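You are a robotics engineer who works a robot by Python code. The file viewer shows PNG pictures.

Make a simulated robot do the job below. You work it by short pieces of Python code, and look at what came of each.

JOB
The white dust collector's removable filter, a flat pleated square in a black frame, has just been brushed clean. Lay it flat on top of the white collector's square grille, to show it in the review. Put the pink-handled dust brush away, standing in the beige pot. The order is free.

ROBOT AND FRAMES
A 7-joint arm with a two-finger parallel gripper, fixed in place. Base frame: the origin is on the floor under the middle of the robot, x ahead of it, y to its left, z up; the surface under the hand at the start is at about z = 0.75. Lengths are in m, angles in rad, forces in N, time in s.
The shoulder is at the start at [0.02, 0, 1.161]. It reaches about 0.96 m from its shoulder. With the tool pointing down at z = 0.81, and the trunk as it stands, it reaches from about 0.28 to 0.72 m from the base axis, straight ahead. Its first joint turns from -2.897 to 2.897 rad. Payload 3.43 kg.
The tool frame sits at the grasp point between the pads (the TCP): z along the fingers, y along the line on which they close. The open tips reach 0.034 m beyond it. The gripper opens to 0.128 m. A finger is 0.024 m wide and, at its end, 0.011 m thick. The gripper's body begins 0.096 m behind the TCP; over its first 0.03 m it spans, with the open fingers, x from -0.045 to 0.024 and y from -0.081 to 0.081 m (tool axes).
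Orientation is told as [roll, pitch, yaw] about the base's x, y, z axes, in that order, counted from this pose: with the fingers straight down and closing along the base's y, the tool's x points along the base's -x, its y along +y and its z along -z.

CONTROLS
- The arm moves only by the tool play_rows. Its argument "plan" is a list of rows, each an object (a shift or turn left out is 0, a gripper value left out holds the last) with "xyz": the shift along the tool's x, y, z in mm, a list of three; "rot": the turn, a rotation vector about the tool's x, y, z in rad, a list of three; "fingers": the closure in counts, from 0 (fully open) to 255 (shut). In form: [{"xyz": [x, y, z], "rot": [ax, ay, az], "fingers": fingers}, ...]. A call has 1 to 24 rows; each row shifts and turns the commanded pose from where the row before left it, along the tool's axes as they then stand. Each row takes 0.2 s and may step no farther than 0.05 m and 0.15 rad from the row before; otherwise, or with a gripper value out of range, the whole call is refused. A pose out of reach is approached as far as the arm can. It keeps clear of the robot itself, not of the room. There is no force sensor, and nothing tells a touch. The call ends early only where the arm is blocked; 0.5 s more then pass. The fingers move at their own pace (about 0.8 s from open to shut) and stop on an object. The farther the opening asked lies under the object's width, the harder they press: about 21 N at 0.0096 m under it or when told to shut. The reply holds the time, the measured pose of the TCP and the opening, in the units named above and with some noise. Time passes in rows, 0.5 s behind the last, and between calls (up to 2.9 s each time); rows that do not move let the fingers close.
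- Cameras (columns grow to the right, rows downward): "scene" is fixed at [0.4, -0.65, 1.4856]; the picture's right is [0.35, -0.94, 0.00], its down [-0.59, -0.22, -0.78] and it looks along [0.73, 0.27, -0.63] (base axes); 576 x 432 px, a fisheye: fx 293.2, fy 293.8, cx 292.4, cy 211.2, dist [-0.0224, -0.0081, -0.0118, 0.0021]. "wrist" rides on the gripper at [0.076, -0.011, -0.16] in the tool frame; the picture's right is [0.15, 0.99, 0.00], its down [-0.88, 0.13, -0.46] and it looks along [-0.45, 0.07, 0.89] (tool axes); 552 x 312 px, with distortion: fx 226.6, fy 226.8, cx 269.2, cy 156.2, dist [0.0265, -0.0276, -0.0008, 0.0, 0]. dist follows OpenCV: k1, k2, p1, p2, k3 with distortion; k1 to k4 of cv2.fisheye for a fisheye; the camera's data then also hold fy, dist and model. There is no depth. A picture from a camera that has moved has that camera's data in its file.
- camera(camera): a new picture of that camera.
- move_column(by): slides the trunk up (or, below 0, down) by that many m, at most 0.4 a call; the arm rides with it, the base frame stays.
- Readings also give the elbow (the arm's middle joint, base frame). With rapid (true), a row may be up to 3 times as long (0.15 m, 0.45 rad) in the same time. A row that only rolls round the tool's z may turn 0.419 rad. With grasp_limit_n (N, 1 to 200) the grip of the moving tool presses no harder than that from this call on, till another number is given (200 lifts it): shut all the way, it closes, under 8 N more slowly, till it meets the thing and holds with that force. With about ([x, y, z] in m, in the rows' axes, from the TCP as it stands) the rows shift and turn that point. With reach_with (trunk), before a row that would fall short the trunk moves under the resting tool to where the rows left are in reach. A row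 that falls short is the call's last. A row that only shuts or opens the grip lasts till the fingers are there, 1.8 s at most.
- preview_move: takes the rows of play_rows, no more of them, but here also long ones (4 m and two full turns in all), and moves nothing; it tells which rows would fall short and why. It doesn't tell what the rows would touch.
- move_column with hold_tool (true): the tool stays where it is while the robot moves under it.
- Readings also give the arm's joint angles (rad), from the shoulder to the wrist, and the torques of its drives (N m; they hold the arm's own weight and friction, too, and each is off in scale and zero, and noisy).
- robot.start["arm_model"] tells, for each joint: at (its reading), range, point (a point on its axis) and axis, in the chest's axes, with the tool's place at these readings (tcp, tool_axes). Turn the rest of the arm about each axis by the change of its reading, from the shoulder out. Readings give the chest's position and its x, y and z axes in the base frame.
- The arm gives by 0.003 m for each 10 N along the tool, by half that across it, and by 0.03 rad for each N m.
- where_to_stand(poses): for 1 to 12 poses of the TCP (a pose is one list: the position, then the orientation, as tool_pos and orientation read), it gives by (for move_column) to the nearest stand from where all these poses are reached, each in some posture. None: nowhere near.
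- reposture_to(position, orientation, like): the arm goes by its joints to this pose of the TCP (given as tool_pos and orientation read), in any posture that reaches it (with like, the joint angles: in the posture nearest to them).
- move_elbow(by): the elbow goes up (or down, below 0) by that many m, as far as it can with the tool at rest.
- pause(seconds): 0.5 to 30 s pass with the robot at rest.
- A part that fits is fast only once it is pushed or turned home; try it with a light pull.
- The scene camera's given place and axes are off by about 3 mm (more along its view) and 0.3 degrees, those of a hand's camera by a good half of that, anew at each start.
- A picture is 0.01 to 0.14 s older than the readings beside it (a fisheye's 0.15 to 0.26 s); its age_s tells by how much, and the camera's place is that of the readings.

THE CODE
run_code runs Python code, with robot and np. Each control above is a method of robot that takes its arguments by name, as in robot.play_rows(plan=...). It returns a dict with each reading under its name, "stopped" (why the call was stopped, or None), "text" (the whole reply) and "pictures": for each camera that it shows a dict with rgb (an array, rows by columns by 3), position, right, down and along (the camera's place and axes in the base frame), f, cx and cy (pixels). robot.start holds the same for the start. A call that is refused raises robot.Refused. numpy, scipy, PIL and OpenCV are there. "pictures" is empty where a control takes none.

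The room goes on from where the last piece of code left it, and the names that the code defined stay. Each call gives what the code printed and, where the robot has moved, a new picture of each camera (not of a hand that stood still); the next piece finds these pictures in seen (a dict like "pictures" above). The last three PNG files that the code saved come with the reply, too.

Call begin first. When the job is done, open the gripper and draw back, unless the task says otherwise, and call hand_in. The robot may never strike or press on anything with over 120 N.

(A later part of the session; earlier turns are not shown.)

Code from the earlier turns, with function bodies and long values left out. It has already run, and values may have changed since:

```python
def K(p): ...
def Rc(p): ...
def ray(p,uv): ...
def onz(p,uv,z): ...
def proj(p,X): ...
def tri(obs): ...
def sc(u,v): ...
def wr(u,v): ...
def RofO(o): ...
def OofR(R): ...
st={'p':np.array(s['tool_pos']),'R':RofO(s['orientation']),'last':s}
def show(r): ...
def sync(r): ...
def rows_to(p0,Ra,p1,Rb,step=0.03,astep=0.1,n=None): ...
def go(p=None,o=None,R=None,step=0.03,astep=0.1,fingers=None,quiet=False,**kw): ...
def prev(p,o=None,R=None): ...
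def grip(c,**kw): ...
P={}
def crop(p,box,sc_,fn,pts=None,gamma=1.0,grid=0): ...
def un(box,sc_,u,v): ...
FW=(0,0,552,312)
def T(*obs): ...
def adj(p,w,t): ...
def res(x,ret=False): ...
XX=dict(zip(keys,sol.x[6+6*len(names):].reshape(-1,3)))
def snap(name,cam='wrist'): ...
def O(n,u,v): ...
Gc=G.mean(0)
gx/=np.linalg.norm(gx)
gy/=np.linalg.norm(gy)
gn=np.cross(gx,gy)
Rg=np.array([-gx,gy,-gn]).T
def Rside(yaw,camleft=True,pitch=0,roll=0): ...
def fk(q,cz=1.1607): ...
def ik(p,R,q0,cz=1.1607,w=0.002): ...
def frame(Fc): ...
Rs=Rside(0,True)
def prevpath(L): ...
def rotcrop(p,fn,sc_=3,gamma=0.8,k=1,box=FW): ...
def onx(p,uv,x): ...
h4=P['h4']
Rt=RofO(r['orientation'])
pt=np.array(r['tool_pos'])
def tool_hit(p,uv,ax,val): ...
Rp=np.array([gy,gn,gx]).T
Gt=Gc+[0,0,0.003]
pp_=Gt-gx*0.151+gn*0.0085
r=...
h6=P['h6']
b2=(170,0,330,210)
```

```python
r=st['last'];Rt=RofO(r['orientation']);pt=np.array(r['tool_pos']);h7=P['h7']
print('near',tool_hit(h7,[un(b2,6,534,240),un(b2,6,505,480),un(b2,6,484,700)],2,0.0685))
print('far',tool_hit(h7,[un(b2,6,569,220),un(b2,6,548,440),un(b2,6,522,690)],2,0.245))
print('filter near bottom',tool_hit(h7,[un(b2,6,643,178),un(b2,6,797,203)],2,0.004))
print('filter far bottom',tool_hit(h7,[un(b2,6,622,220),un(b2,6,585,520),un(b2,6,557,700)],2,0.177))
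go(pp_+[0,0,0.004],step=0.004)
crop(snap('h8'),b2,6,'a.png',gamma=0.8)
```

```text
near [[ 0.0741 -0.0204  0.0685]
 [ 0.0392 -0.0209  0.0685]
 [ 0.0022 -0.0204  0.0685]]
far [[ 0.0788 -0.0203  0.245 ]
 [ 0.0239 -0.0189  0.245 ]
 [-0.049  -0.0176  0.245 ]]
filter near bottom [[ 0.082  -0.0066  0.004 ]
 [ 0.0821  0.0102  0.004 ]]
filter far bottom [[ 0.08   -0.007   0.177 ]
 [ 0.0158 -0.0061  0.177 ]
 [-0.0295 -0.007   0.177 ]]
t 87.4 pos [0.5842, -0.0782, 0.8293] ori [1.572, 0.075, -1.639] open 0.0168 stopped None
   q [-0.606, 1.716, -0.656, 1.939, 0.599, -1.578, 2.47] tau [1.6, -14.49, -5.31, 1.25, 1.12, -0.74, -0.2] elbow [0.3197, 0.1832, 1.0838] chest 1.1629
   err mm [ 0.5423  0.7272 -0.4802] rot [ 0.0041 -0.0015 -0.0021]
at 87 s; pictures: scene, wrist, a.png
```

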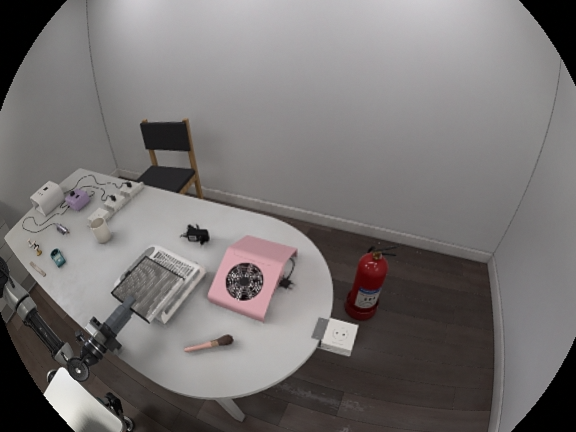

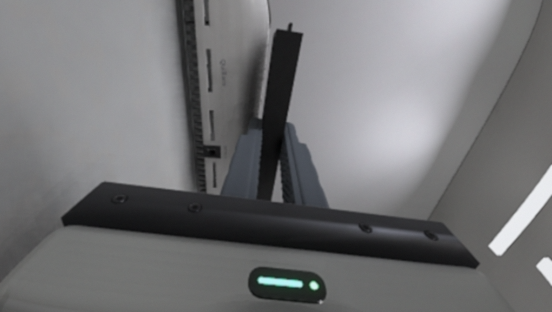

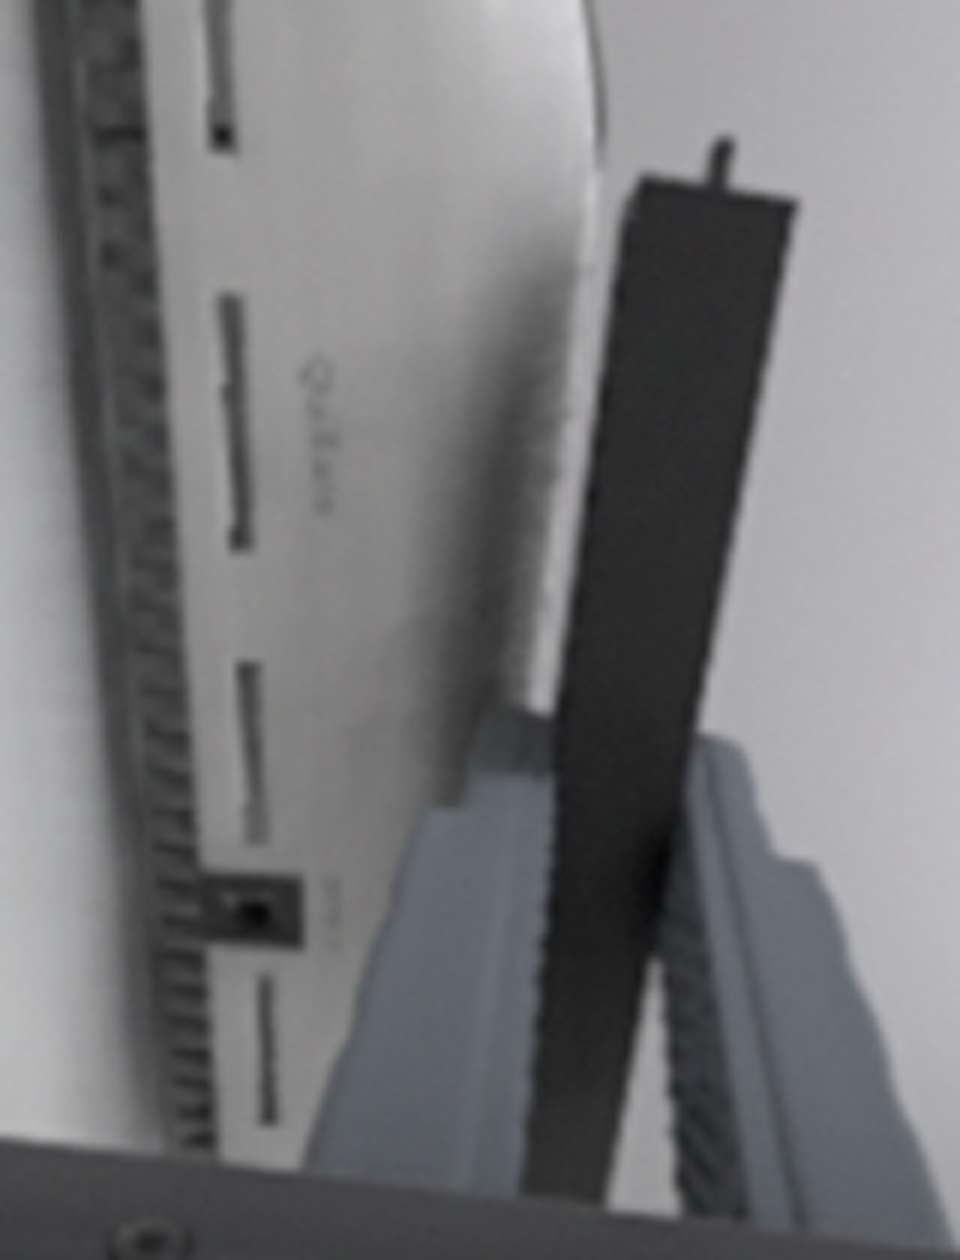

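```python
go(pp_+[0,0,-0.0003],step=0.002)
crop(snap('h9'),b2,6,'a.png',gamma=0.8)
crop(snap('s10','scene'),(60,230,220,370),8,'b.png',gamma=0.9)
```

```text
t 88.2 pos [0.5834, -0.0785, 0.8274] ori [1.573, 0.073, -1.637] open 0.0168 stopped None
   q [-0.602, 1.723, -0.653, 1.927, 0.604, -1.58, 2.463] tau [1.56, -14.33, -5.02, 1.56, 0.99, -0.59, -0.02] elbow [0.32, 0.1808, 1.0819] chest 1.1629
   err mm [-0.2577  0.4272  1.9198] rot [ 0.0021 -0.0023 -0.0002]
at 88 s; pictures: scene, wrist, a.png, b.png
```

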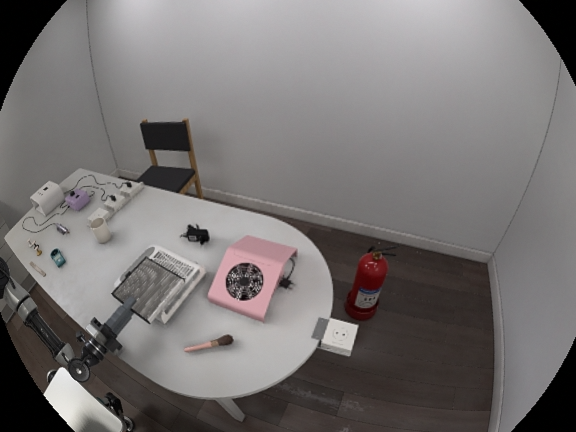

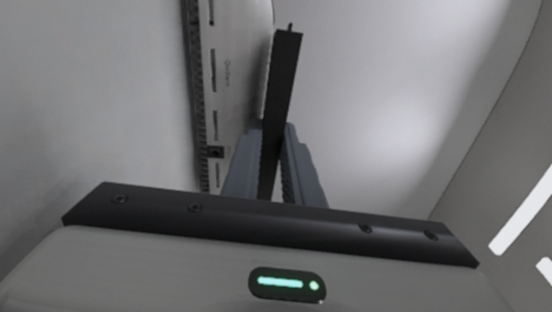

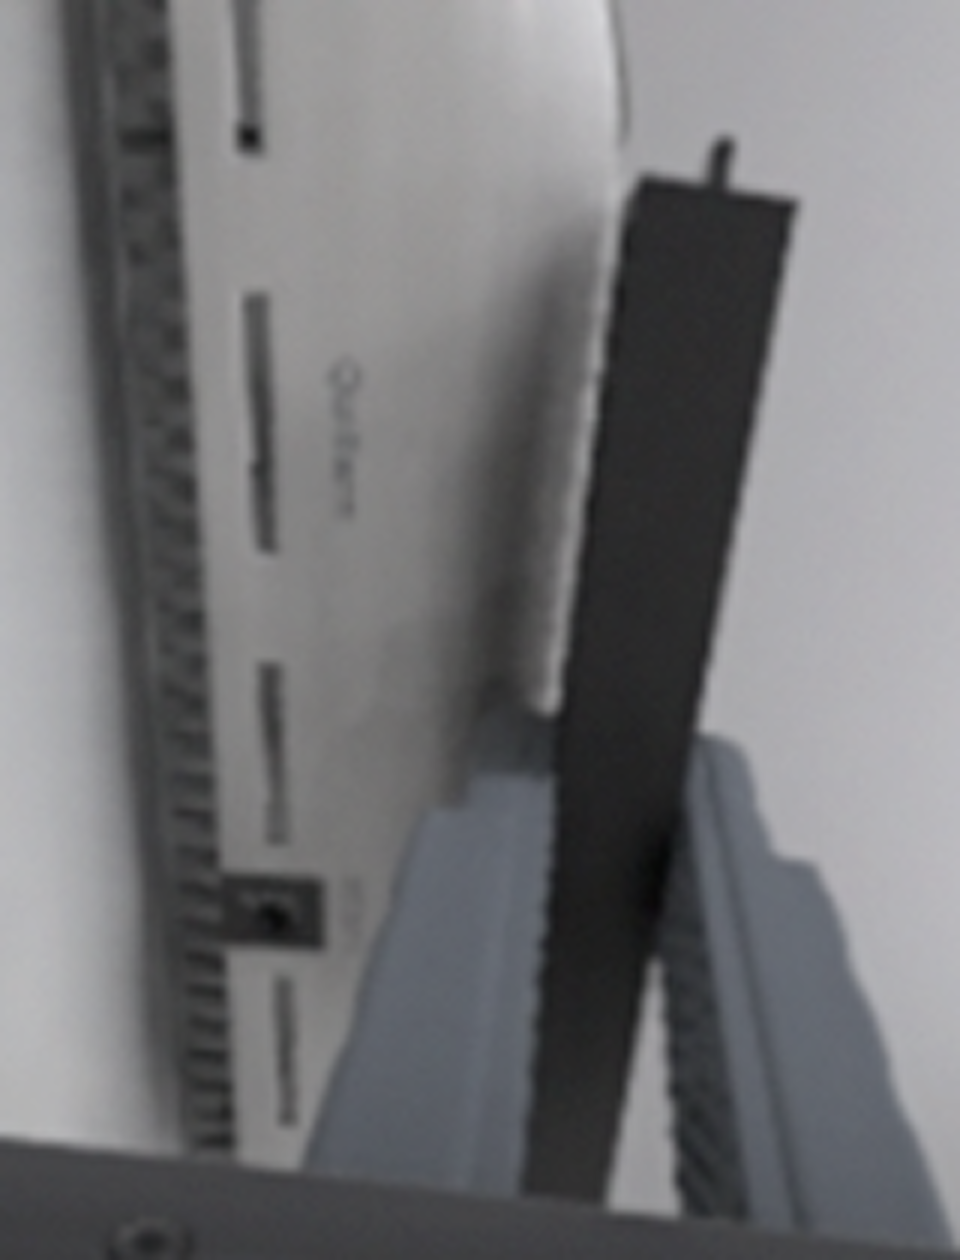

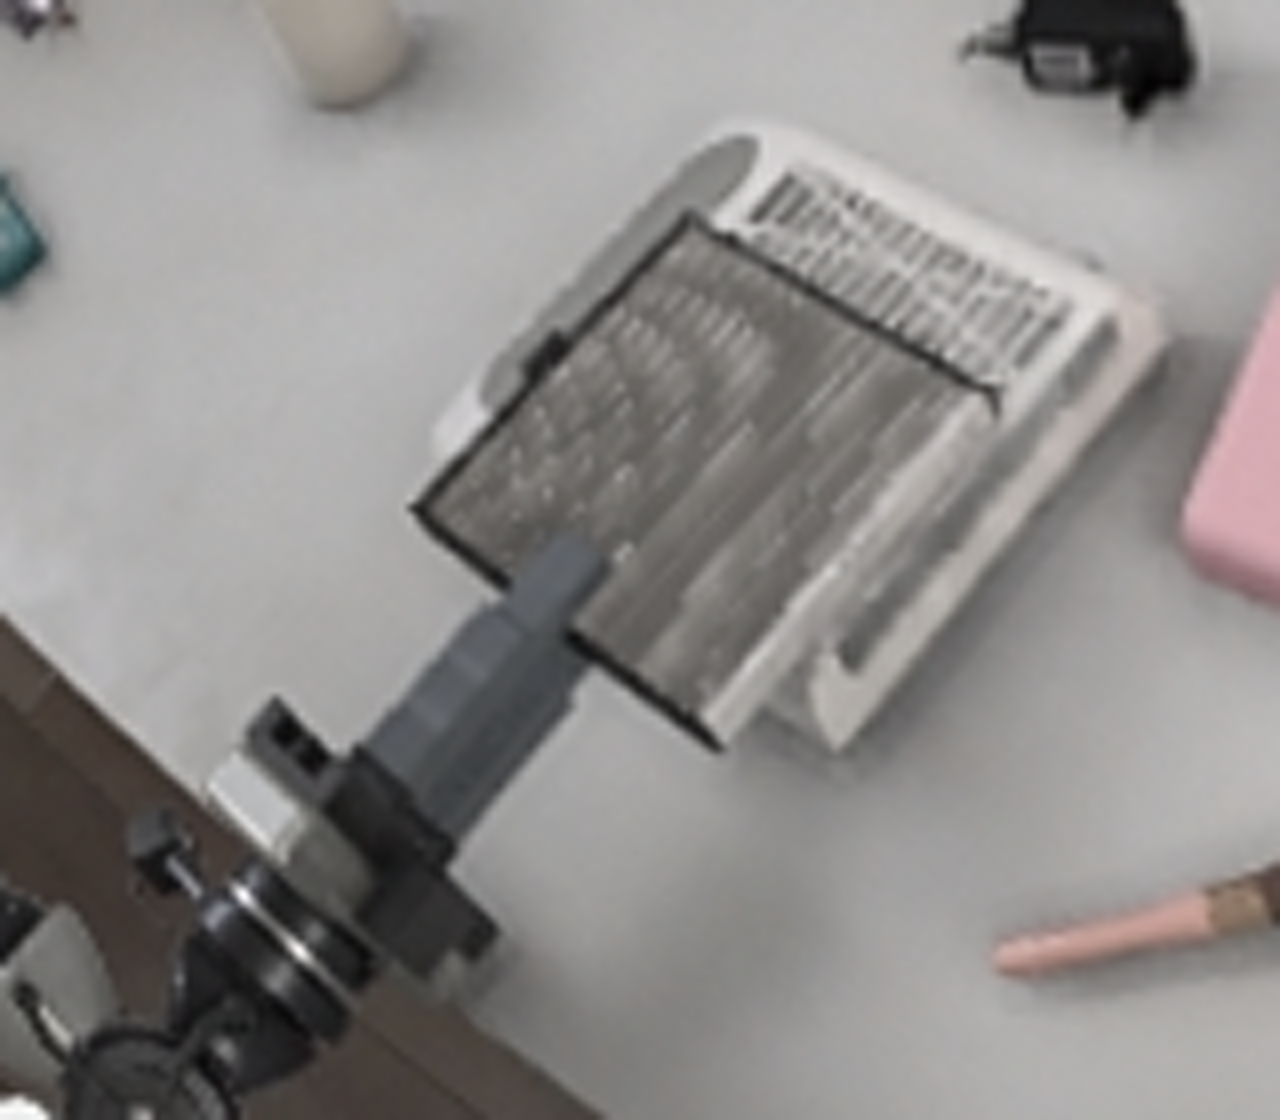

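```python
robot.play_rows(plan=[{'fingers':215},{'fingers':208},{'fingers':200},{'fingers':190}])
r=robot.pause(seconds=1.0);show(r)
crop(snap('h10'),b2,6,'a.png',gamma=0.8)
crop(snap('s11','scene'),(60,230,220,370),8,'b.png',gamma=0.9)
```

```text
t 90.4 pos [0.5838, -0.0777, 0.8256] ori [1.572, 0.069, -1.637] open 0.0324 stopped None
   q [-0.602, 1.724, -0.653, 1.927, 0.602, -1.578, 2.459] tau [1.25, -14.91, -4.95, 1.48, 0.93, -0.72, -0.06] elbow [0.32, 0.1808, 1.0819] chest 1.1629
at 90 s; pictures: scene, wrist, a.png, b.png
```

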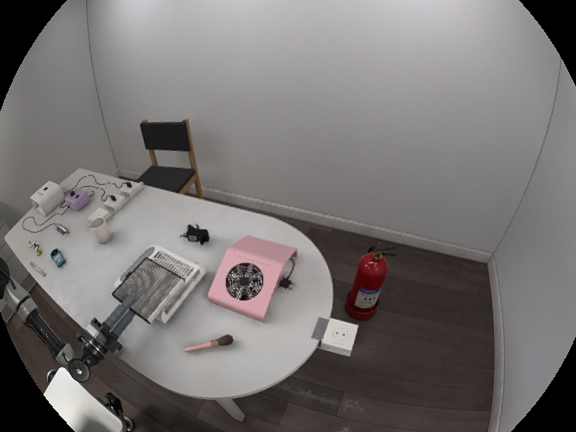

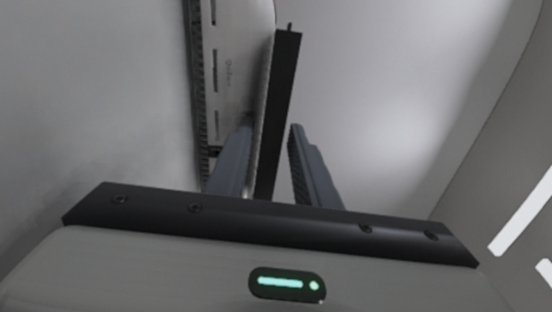

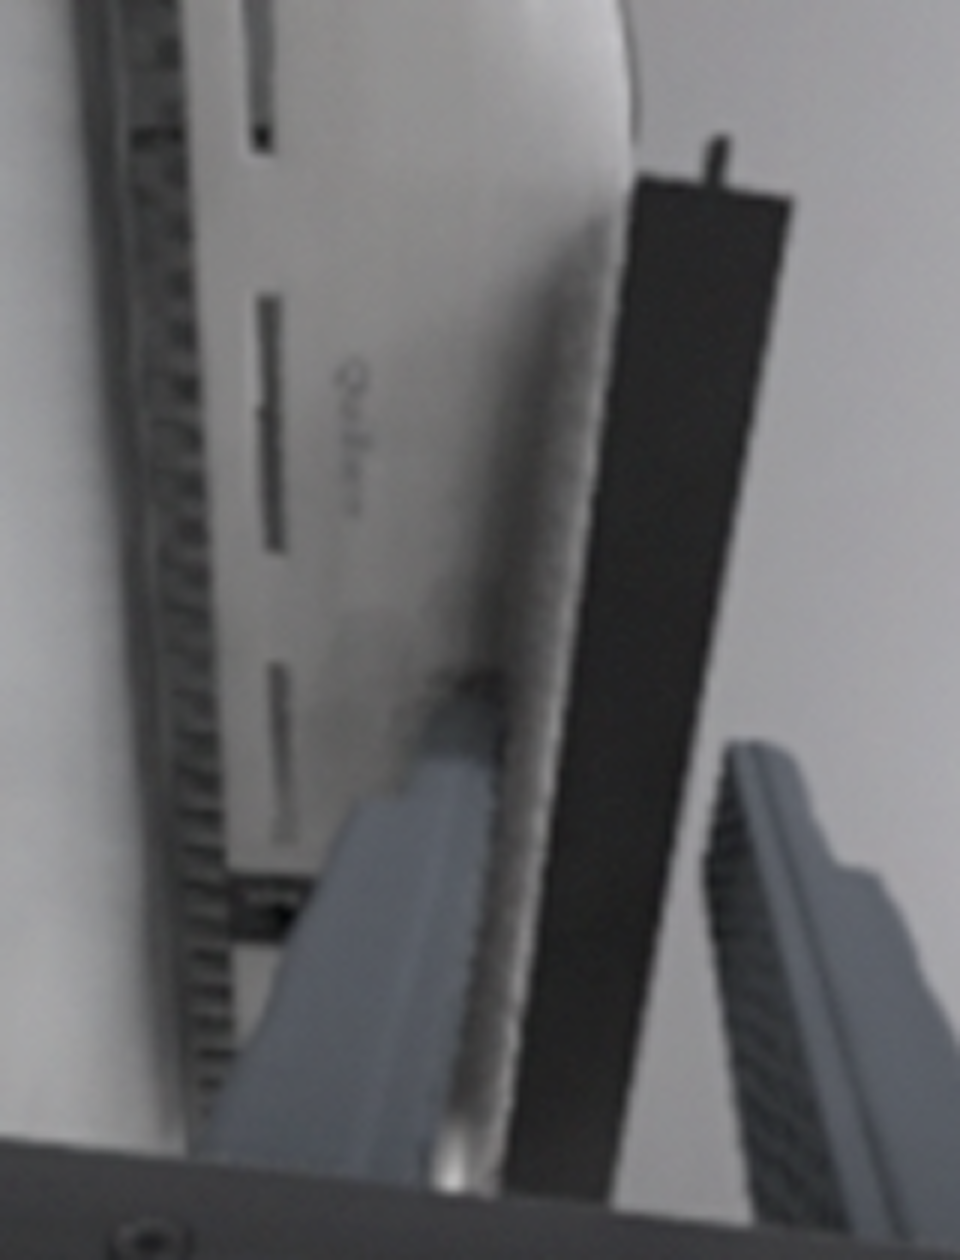

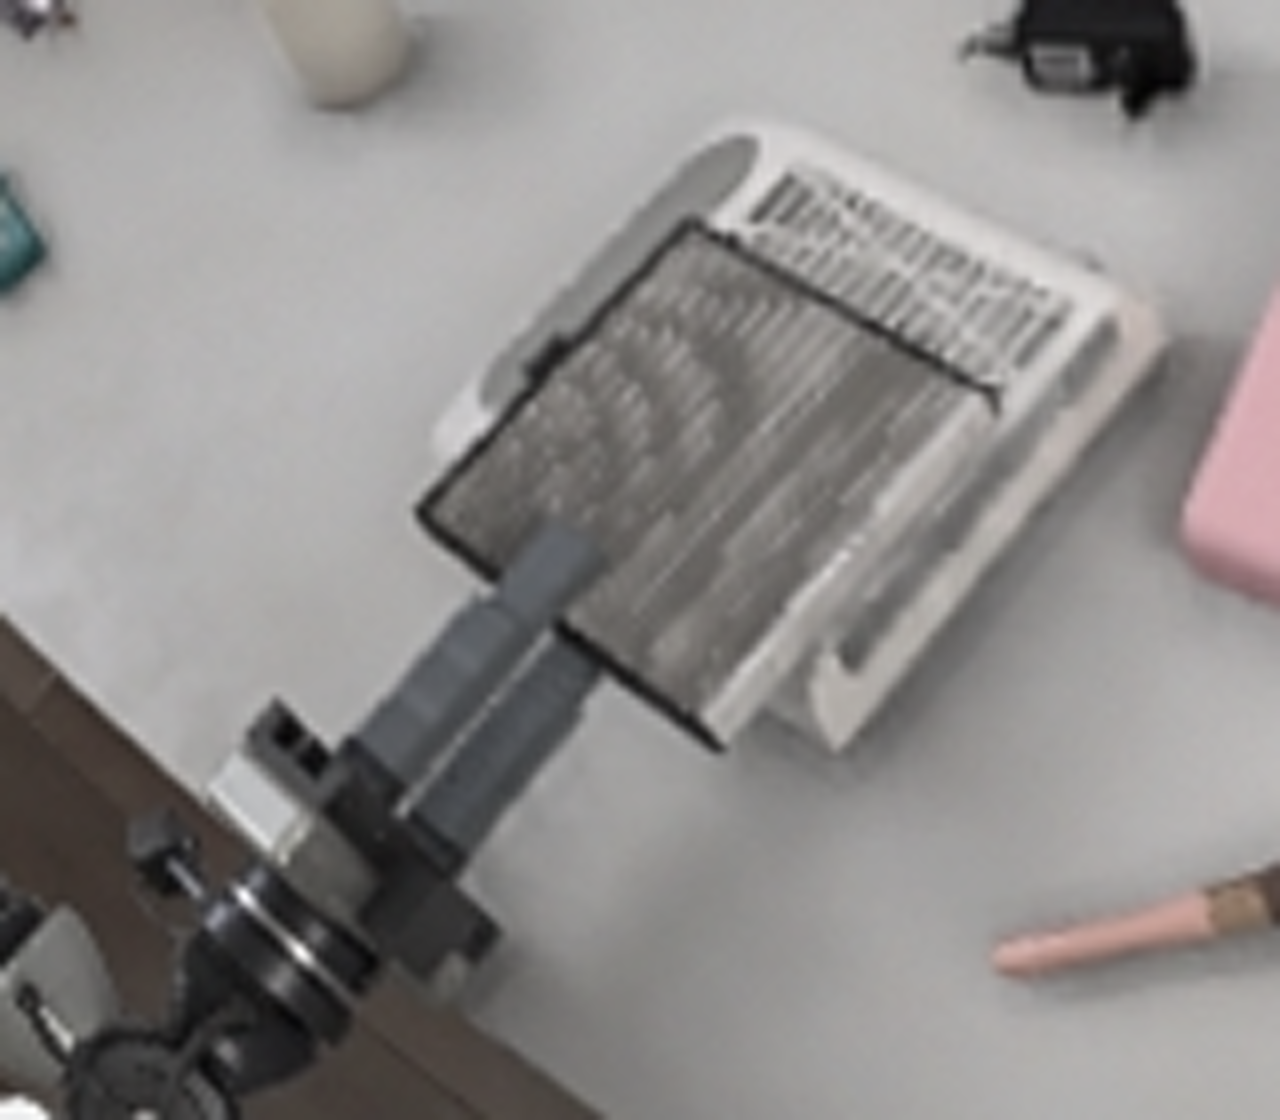

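```python
go(st['p']-gx*0.055,step=0.01)
crop(snap('h11'),b2,6,'c.png',gamma=0.8)
go(st['p']+[0,0,0.13],step=0.03)
q,e=ik(np.array([0.56,-0.078,0.96]),Rg,np.array([0.15,0.7,0.05,1.5,0,0.9,-0.1]));print(q,e)
r=robot.reposture_to(position=[0.56,-0.078,0.96],orientation=[float(v) for v in OofR(Rg)],like=[float(v) for v in q]);show(r)
st['p']=np.array([0.56,-0.078,0.96]);st['R']=Rg;st['last']=r
go([0.63,-0.082,0.96],fingers=0)
crop(snap('k1'),FW,3,'a.png',gamma=1.0)
```

```text
t 92.0 pos [0.5308, -0.0747, 0.8262] ori [1.57, 0.069, -1.637] open 0.0324 stopped None
   q [-0.63, 1.733, -0.585, 2.061, 0.654, -1.707, 2.496] tau [1.35, -13.32, -4.45, 2.12, 1.05, -0.68, -0.05] elbow [0.3135, 0.19, 1.0741] chest 1.1603
   err mm [2.0219 0.591  0.7198] rot [-0.0017  0.0009  0.    ]
t 93.6 pos [0.5285, -0.076, 0.9549] ori [1.569, 0.071, -1.638] open 0.0324 stopped None
   q [-0.724, 1.511, -0.763, 2.346, 0.51, -1.688, 2.616] tau [1.21, -13.76, -5.98, 2.38, 1.11, -0.61, -0.05] elbow [0.3085, 0.2226, 1.1661] chest 1.1713
   err mm [-0.2781 -0.709  -0.5802] rot [ 0.0003  0.0018 -0.0009]
[ 0.2174  0.7008  0.0589  1.5864  0.0428  0.8632 -0.134 ] 3.4640852382179234e-06
t 98.3 pos [0.5603, -0.0762, 0.9598] ori [0.076, -0.003, -0.067] open 0.0324 stopped None
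   q [0.215, 0.717, 0.054, 1.593, 0.052, 0.838, -0.143] tau [1.71, -17.82, 0.67, -5.59, 0.09, 0.16, -0.17] elbow [0.2783, -0.0542, 1.4202] chest 1.1718
t 99.8 pos [0.6294, -0.0813, 0.9582] ori [0.068, 0.0, -0.066] open 0.1282 stopped None
   q [0.187, 0.88, 0.045, 1.251, 0.04, 1.018, -0.112] tau [1.26, -20.47, 0.74, -6.08, 0.01, 0.21, -0.02] elbow [0.3177, -0.0542, 1.365] chest 1.1644
   err mm [-0.6  0.7 -1.8] rot [-0.0028  0.0002  0.0002]
at 100 s; pictures: scene, wrist, c.png, a.png
```

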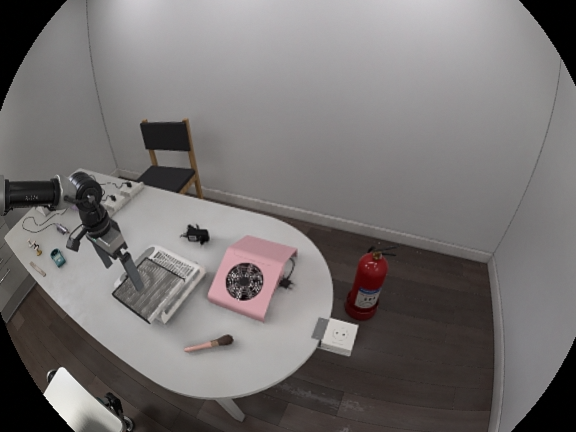

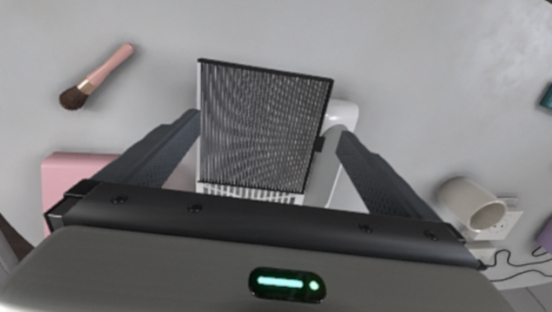

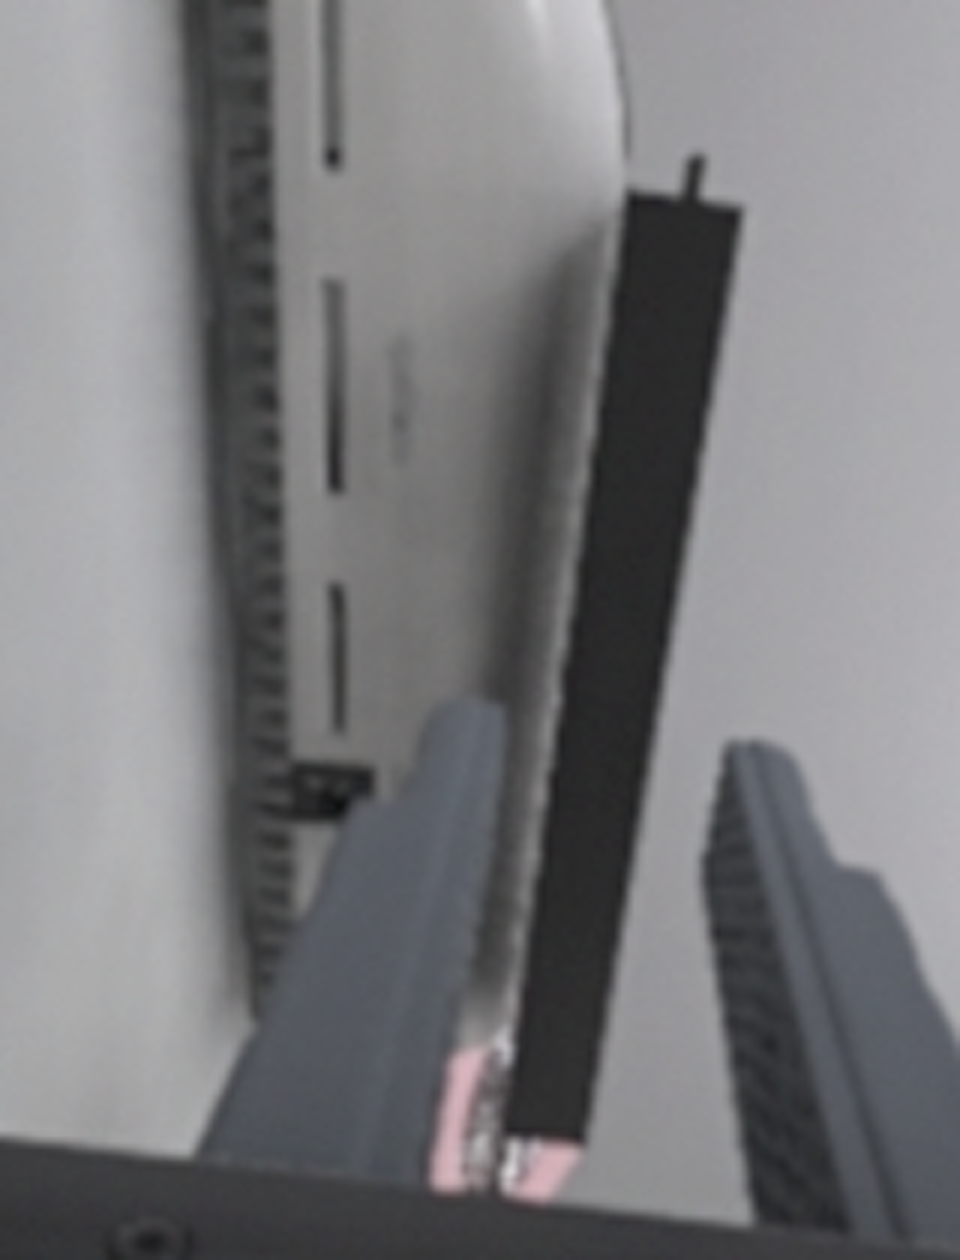

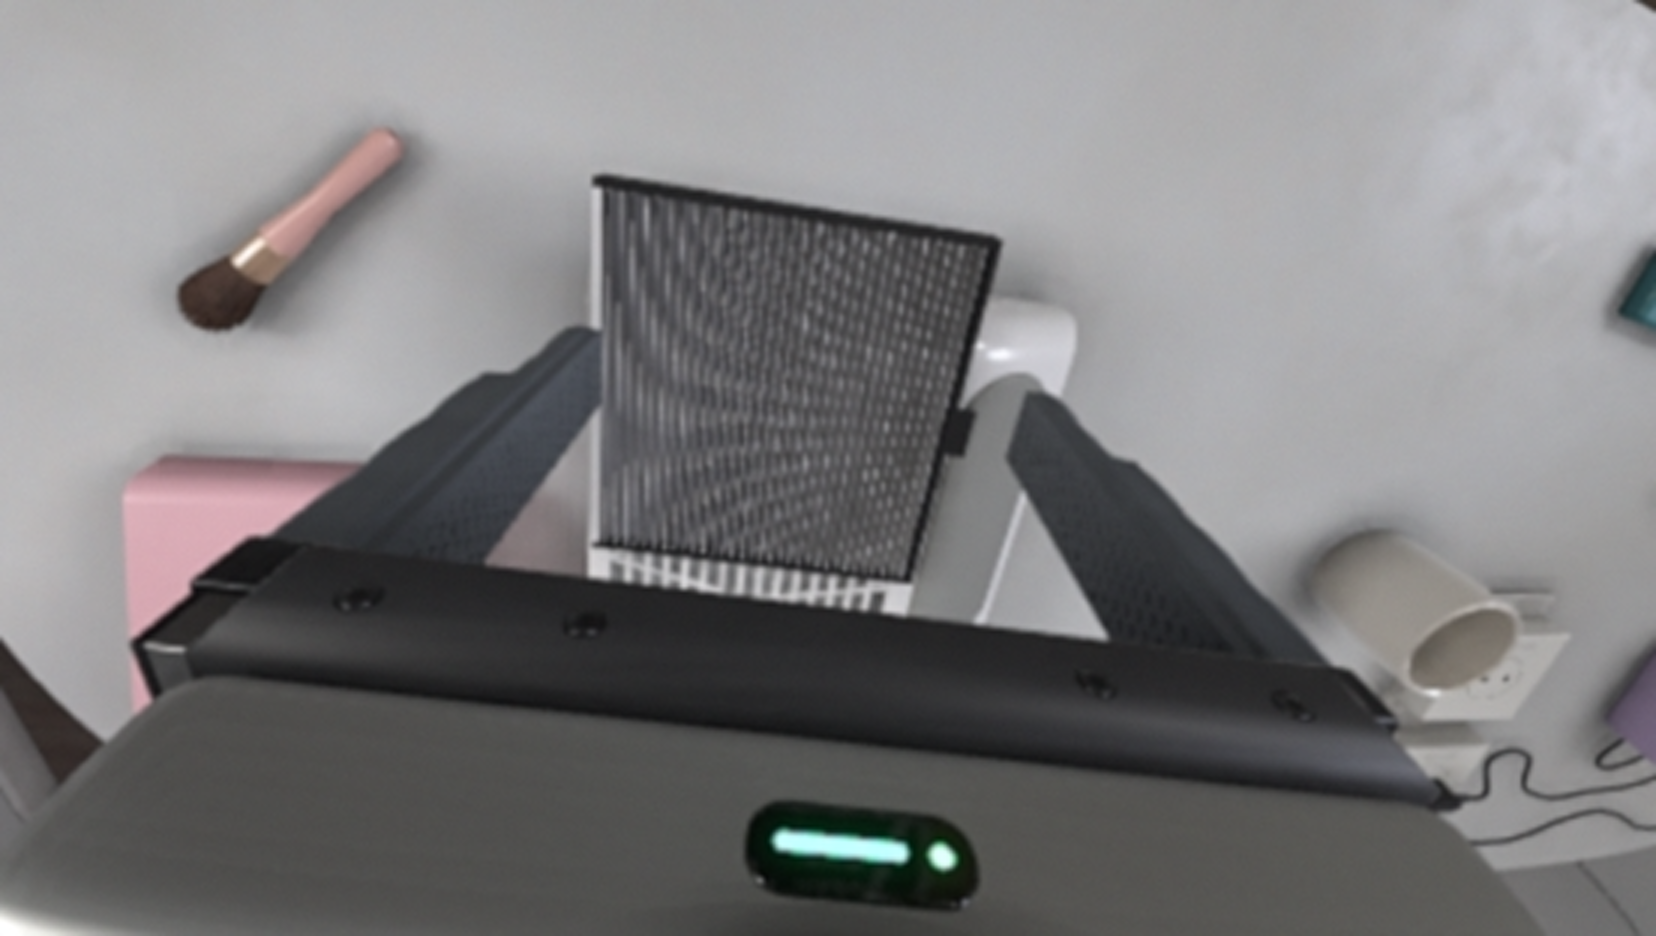

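```python
def gcoord(X): return (np.array(X)-Gt)@np.array([gx,gy,gn]).T
def onplane(p,uv,h):
    d=ray(p,uv);o=np.array(p['position']);return o+d*((h-(o-Gt)@gn)/(d@gn))[:,None]
print(gcoord(onplane(P['k1'],[wr(592,180),wr(1002,241),wr(911,581),wr(592,547)],0.014)))
def pushpose(s_,h=0.040): return Gt+gn*h+gx*s_
go(pushpose(-0.173,0.10),fingers=56,quiet=True)
go(pushpose(-0.173),step=0.012)
crop(snap('k2'),FW,3,'a.png',gamma=0.9)
go(pushpose(-0.135),step=0.004)
crop(snap('k3'),FW,3,'b.png',gamma=0.9)
crop(snap('s12','scene'),(80,220,220,340),8,'c.png',gamma=0.9)
```

```text
[[-0.1464 -0.0819  0.014 ]
 [-0.148   0.0834  0.014 ]
 [ 0.0235  0.0833  0.014 ]
 [ 0.0275 -0.0817  0.014 ]]
t 102.3 pos [0.5627, -0.0817, 0.8579] ori [0.067, -0.001, -0.066] open 0.1002 stopped None
   q [0.211, 0.895, 0.049, 1.576, 0.045, 0.677, -0.15] tau [0.77, -19.01, 1.49, -5.18, 0.12, 0.16, -0.09] elbow [0.3148, -0.0645, 1.3602] chest 1.1644
   err mm [ 1.1414 -2.0045  0.6986] rot [-0.0038 -0.0007  0.0002]
t 104.7 pos [0.5998, -0.0829, 0.8565] ori [0.067, -0.001, -0.066] open 0.1002 stopped None
   q [0.199, 0.979, 0.044, 1.398, 0.044, 0.773, -0.138] tau [0.98, -19.56, 1.09, -6.13, 0.1, 0.18, -0.08] elbow [0.3331, -0.0622, 1.3366] chest 1.1644
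   err mm [ 0.3245 -0.6922 -0.7014] rot [-0.0038 -0.0007  0.0002]
at 105 s; pictures: scene, wrist, a.png, b.png, c.png
```

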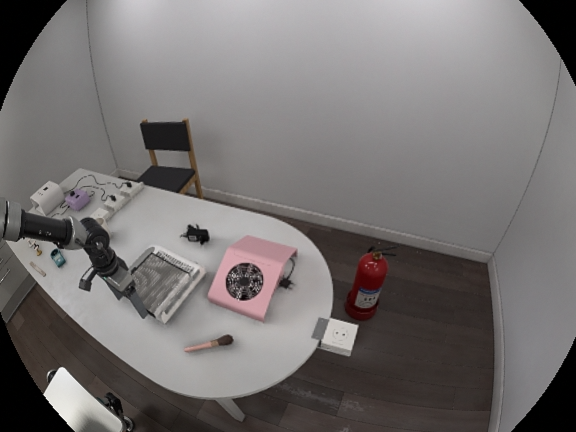

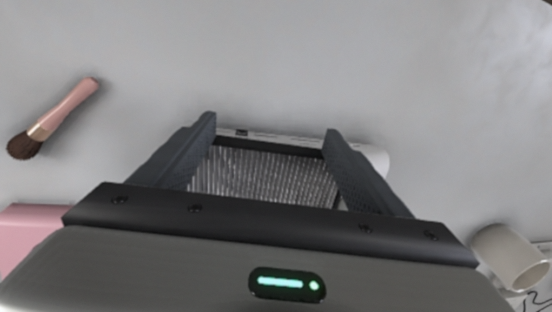

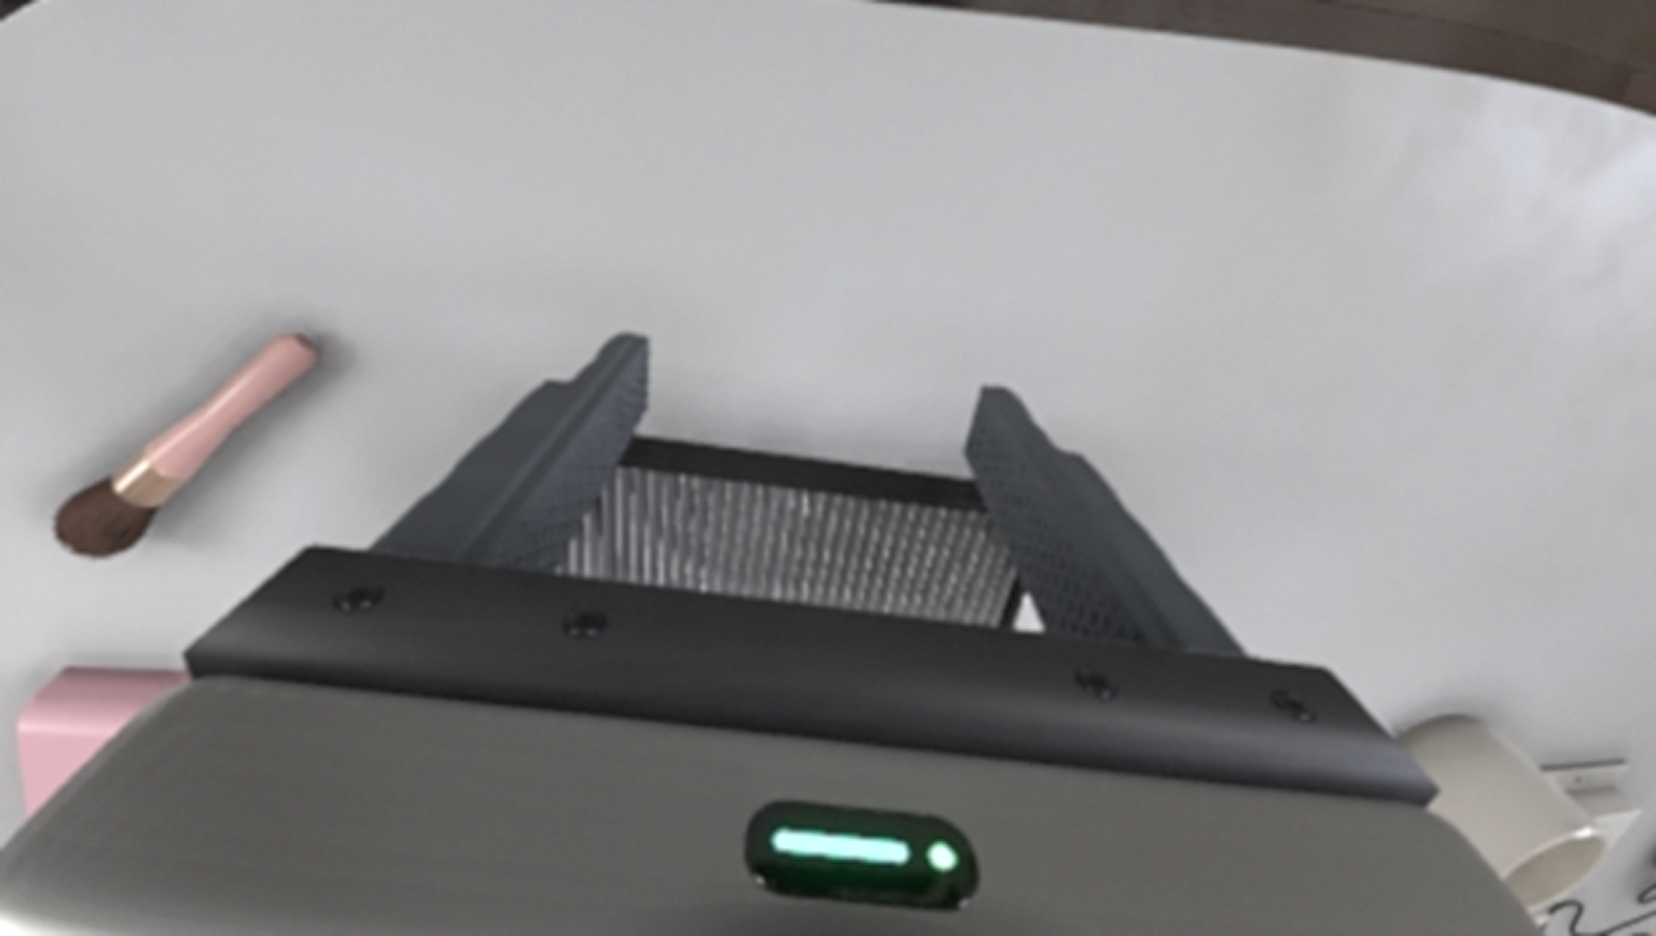

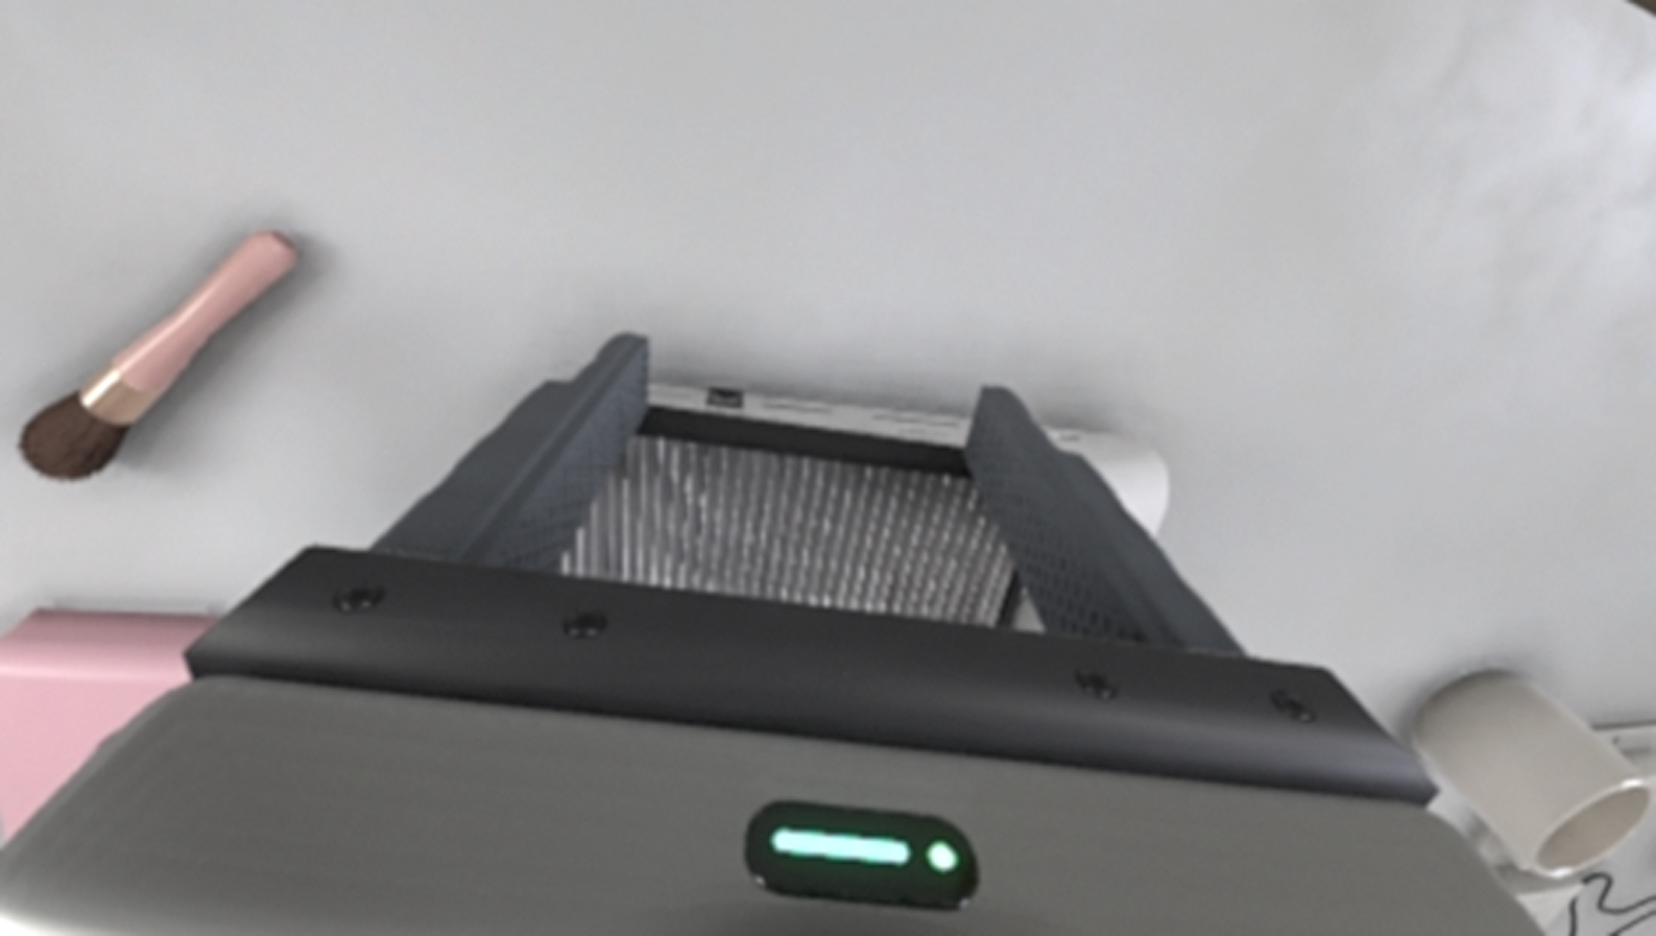

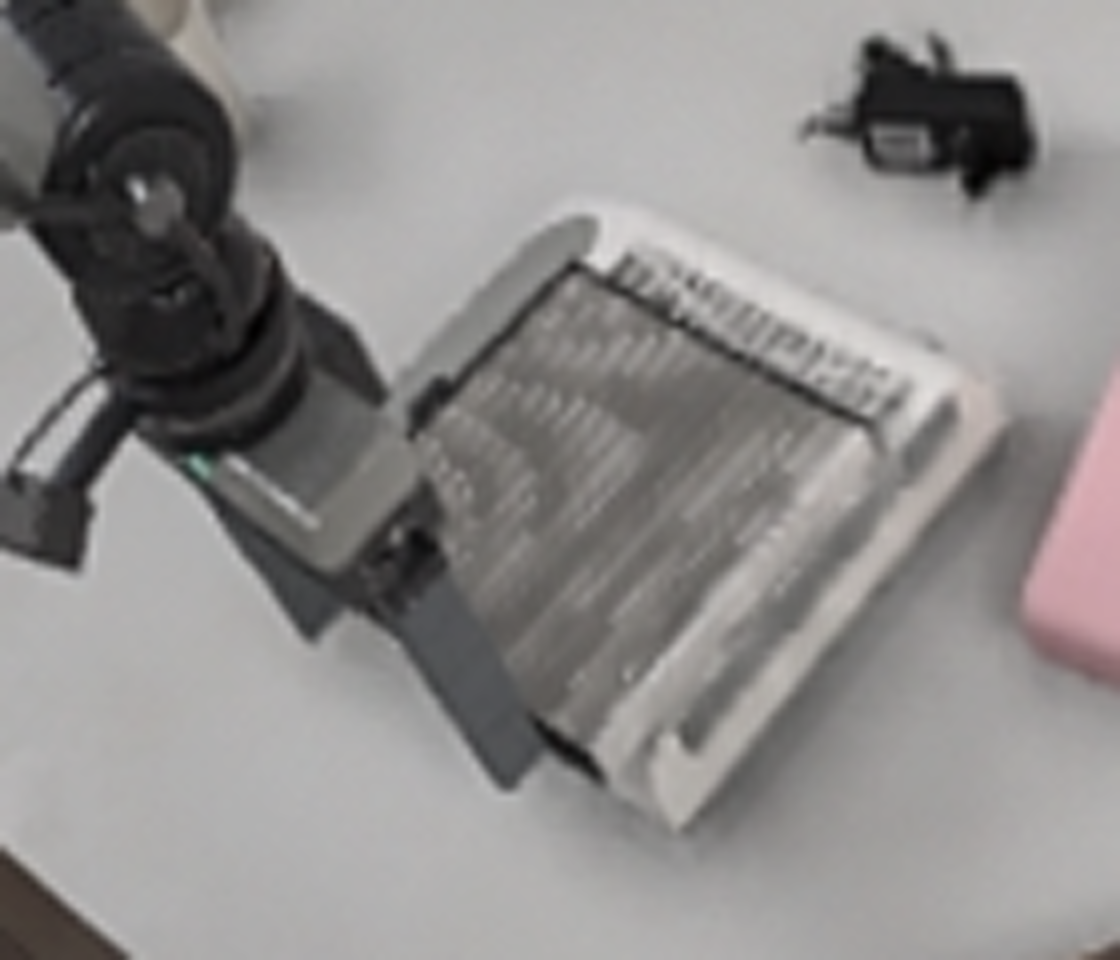

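```python
go(pushpose(-0.0990,0.0405)+gy*0.0005,step=0.004)
go(pushpose(-0.112,0.042),step=0.006,quiet=True)
go(pushpose(-0.112,0.11),step=0.02,quiet=True)
go([0.70,-0.08,1.0],[0,-0.15,0.0],fingers=0)
crop(snap('k4'),FW,3,'a.png',gamma=1.2)
crop(snap('s13','scene'),(90,220,230,340),8,'c.png',gamma=0.9)
```

```text
t 107.0 pos [0.636, -0.083, 0.858] ori [0.067, -0.001, -0.066] open 0.1002 stopped None
   q [0.185, 1.065, 0.04, 1.21, 0.042, 0.876, -0.126] tau [0.78, -20.73, 1.42, -5.93, 0.09, 0.24, -0.06] elbow [0.3489, -0.0589, 1.3064] chest 1.1644
   err mm [0.5727 1.1255 0.2645] rot [-0.0038 -0.0007  0.0002]
t 110.7 pos [0.699, -0.08, 1.0015] ori [0.001, -0.149, 0.002] open 0.1278 stopped None
   q [0.138, 0.929, 0.028, 1.035, -0.003, 1.028, -0.124] tau [1.95, -21.43, 1.29, -6.77, 0.1, -0.03, -0.11] elbow [0.331, -0.041, 1.3491] chest 1.1644
   err mm [-1.   0.   1.5] rot [0.001  0.001  0.0021]
at 111 s; pictures: scene, wrist, a.png, c.png
```

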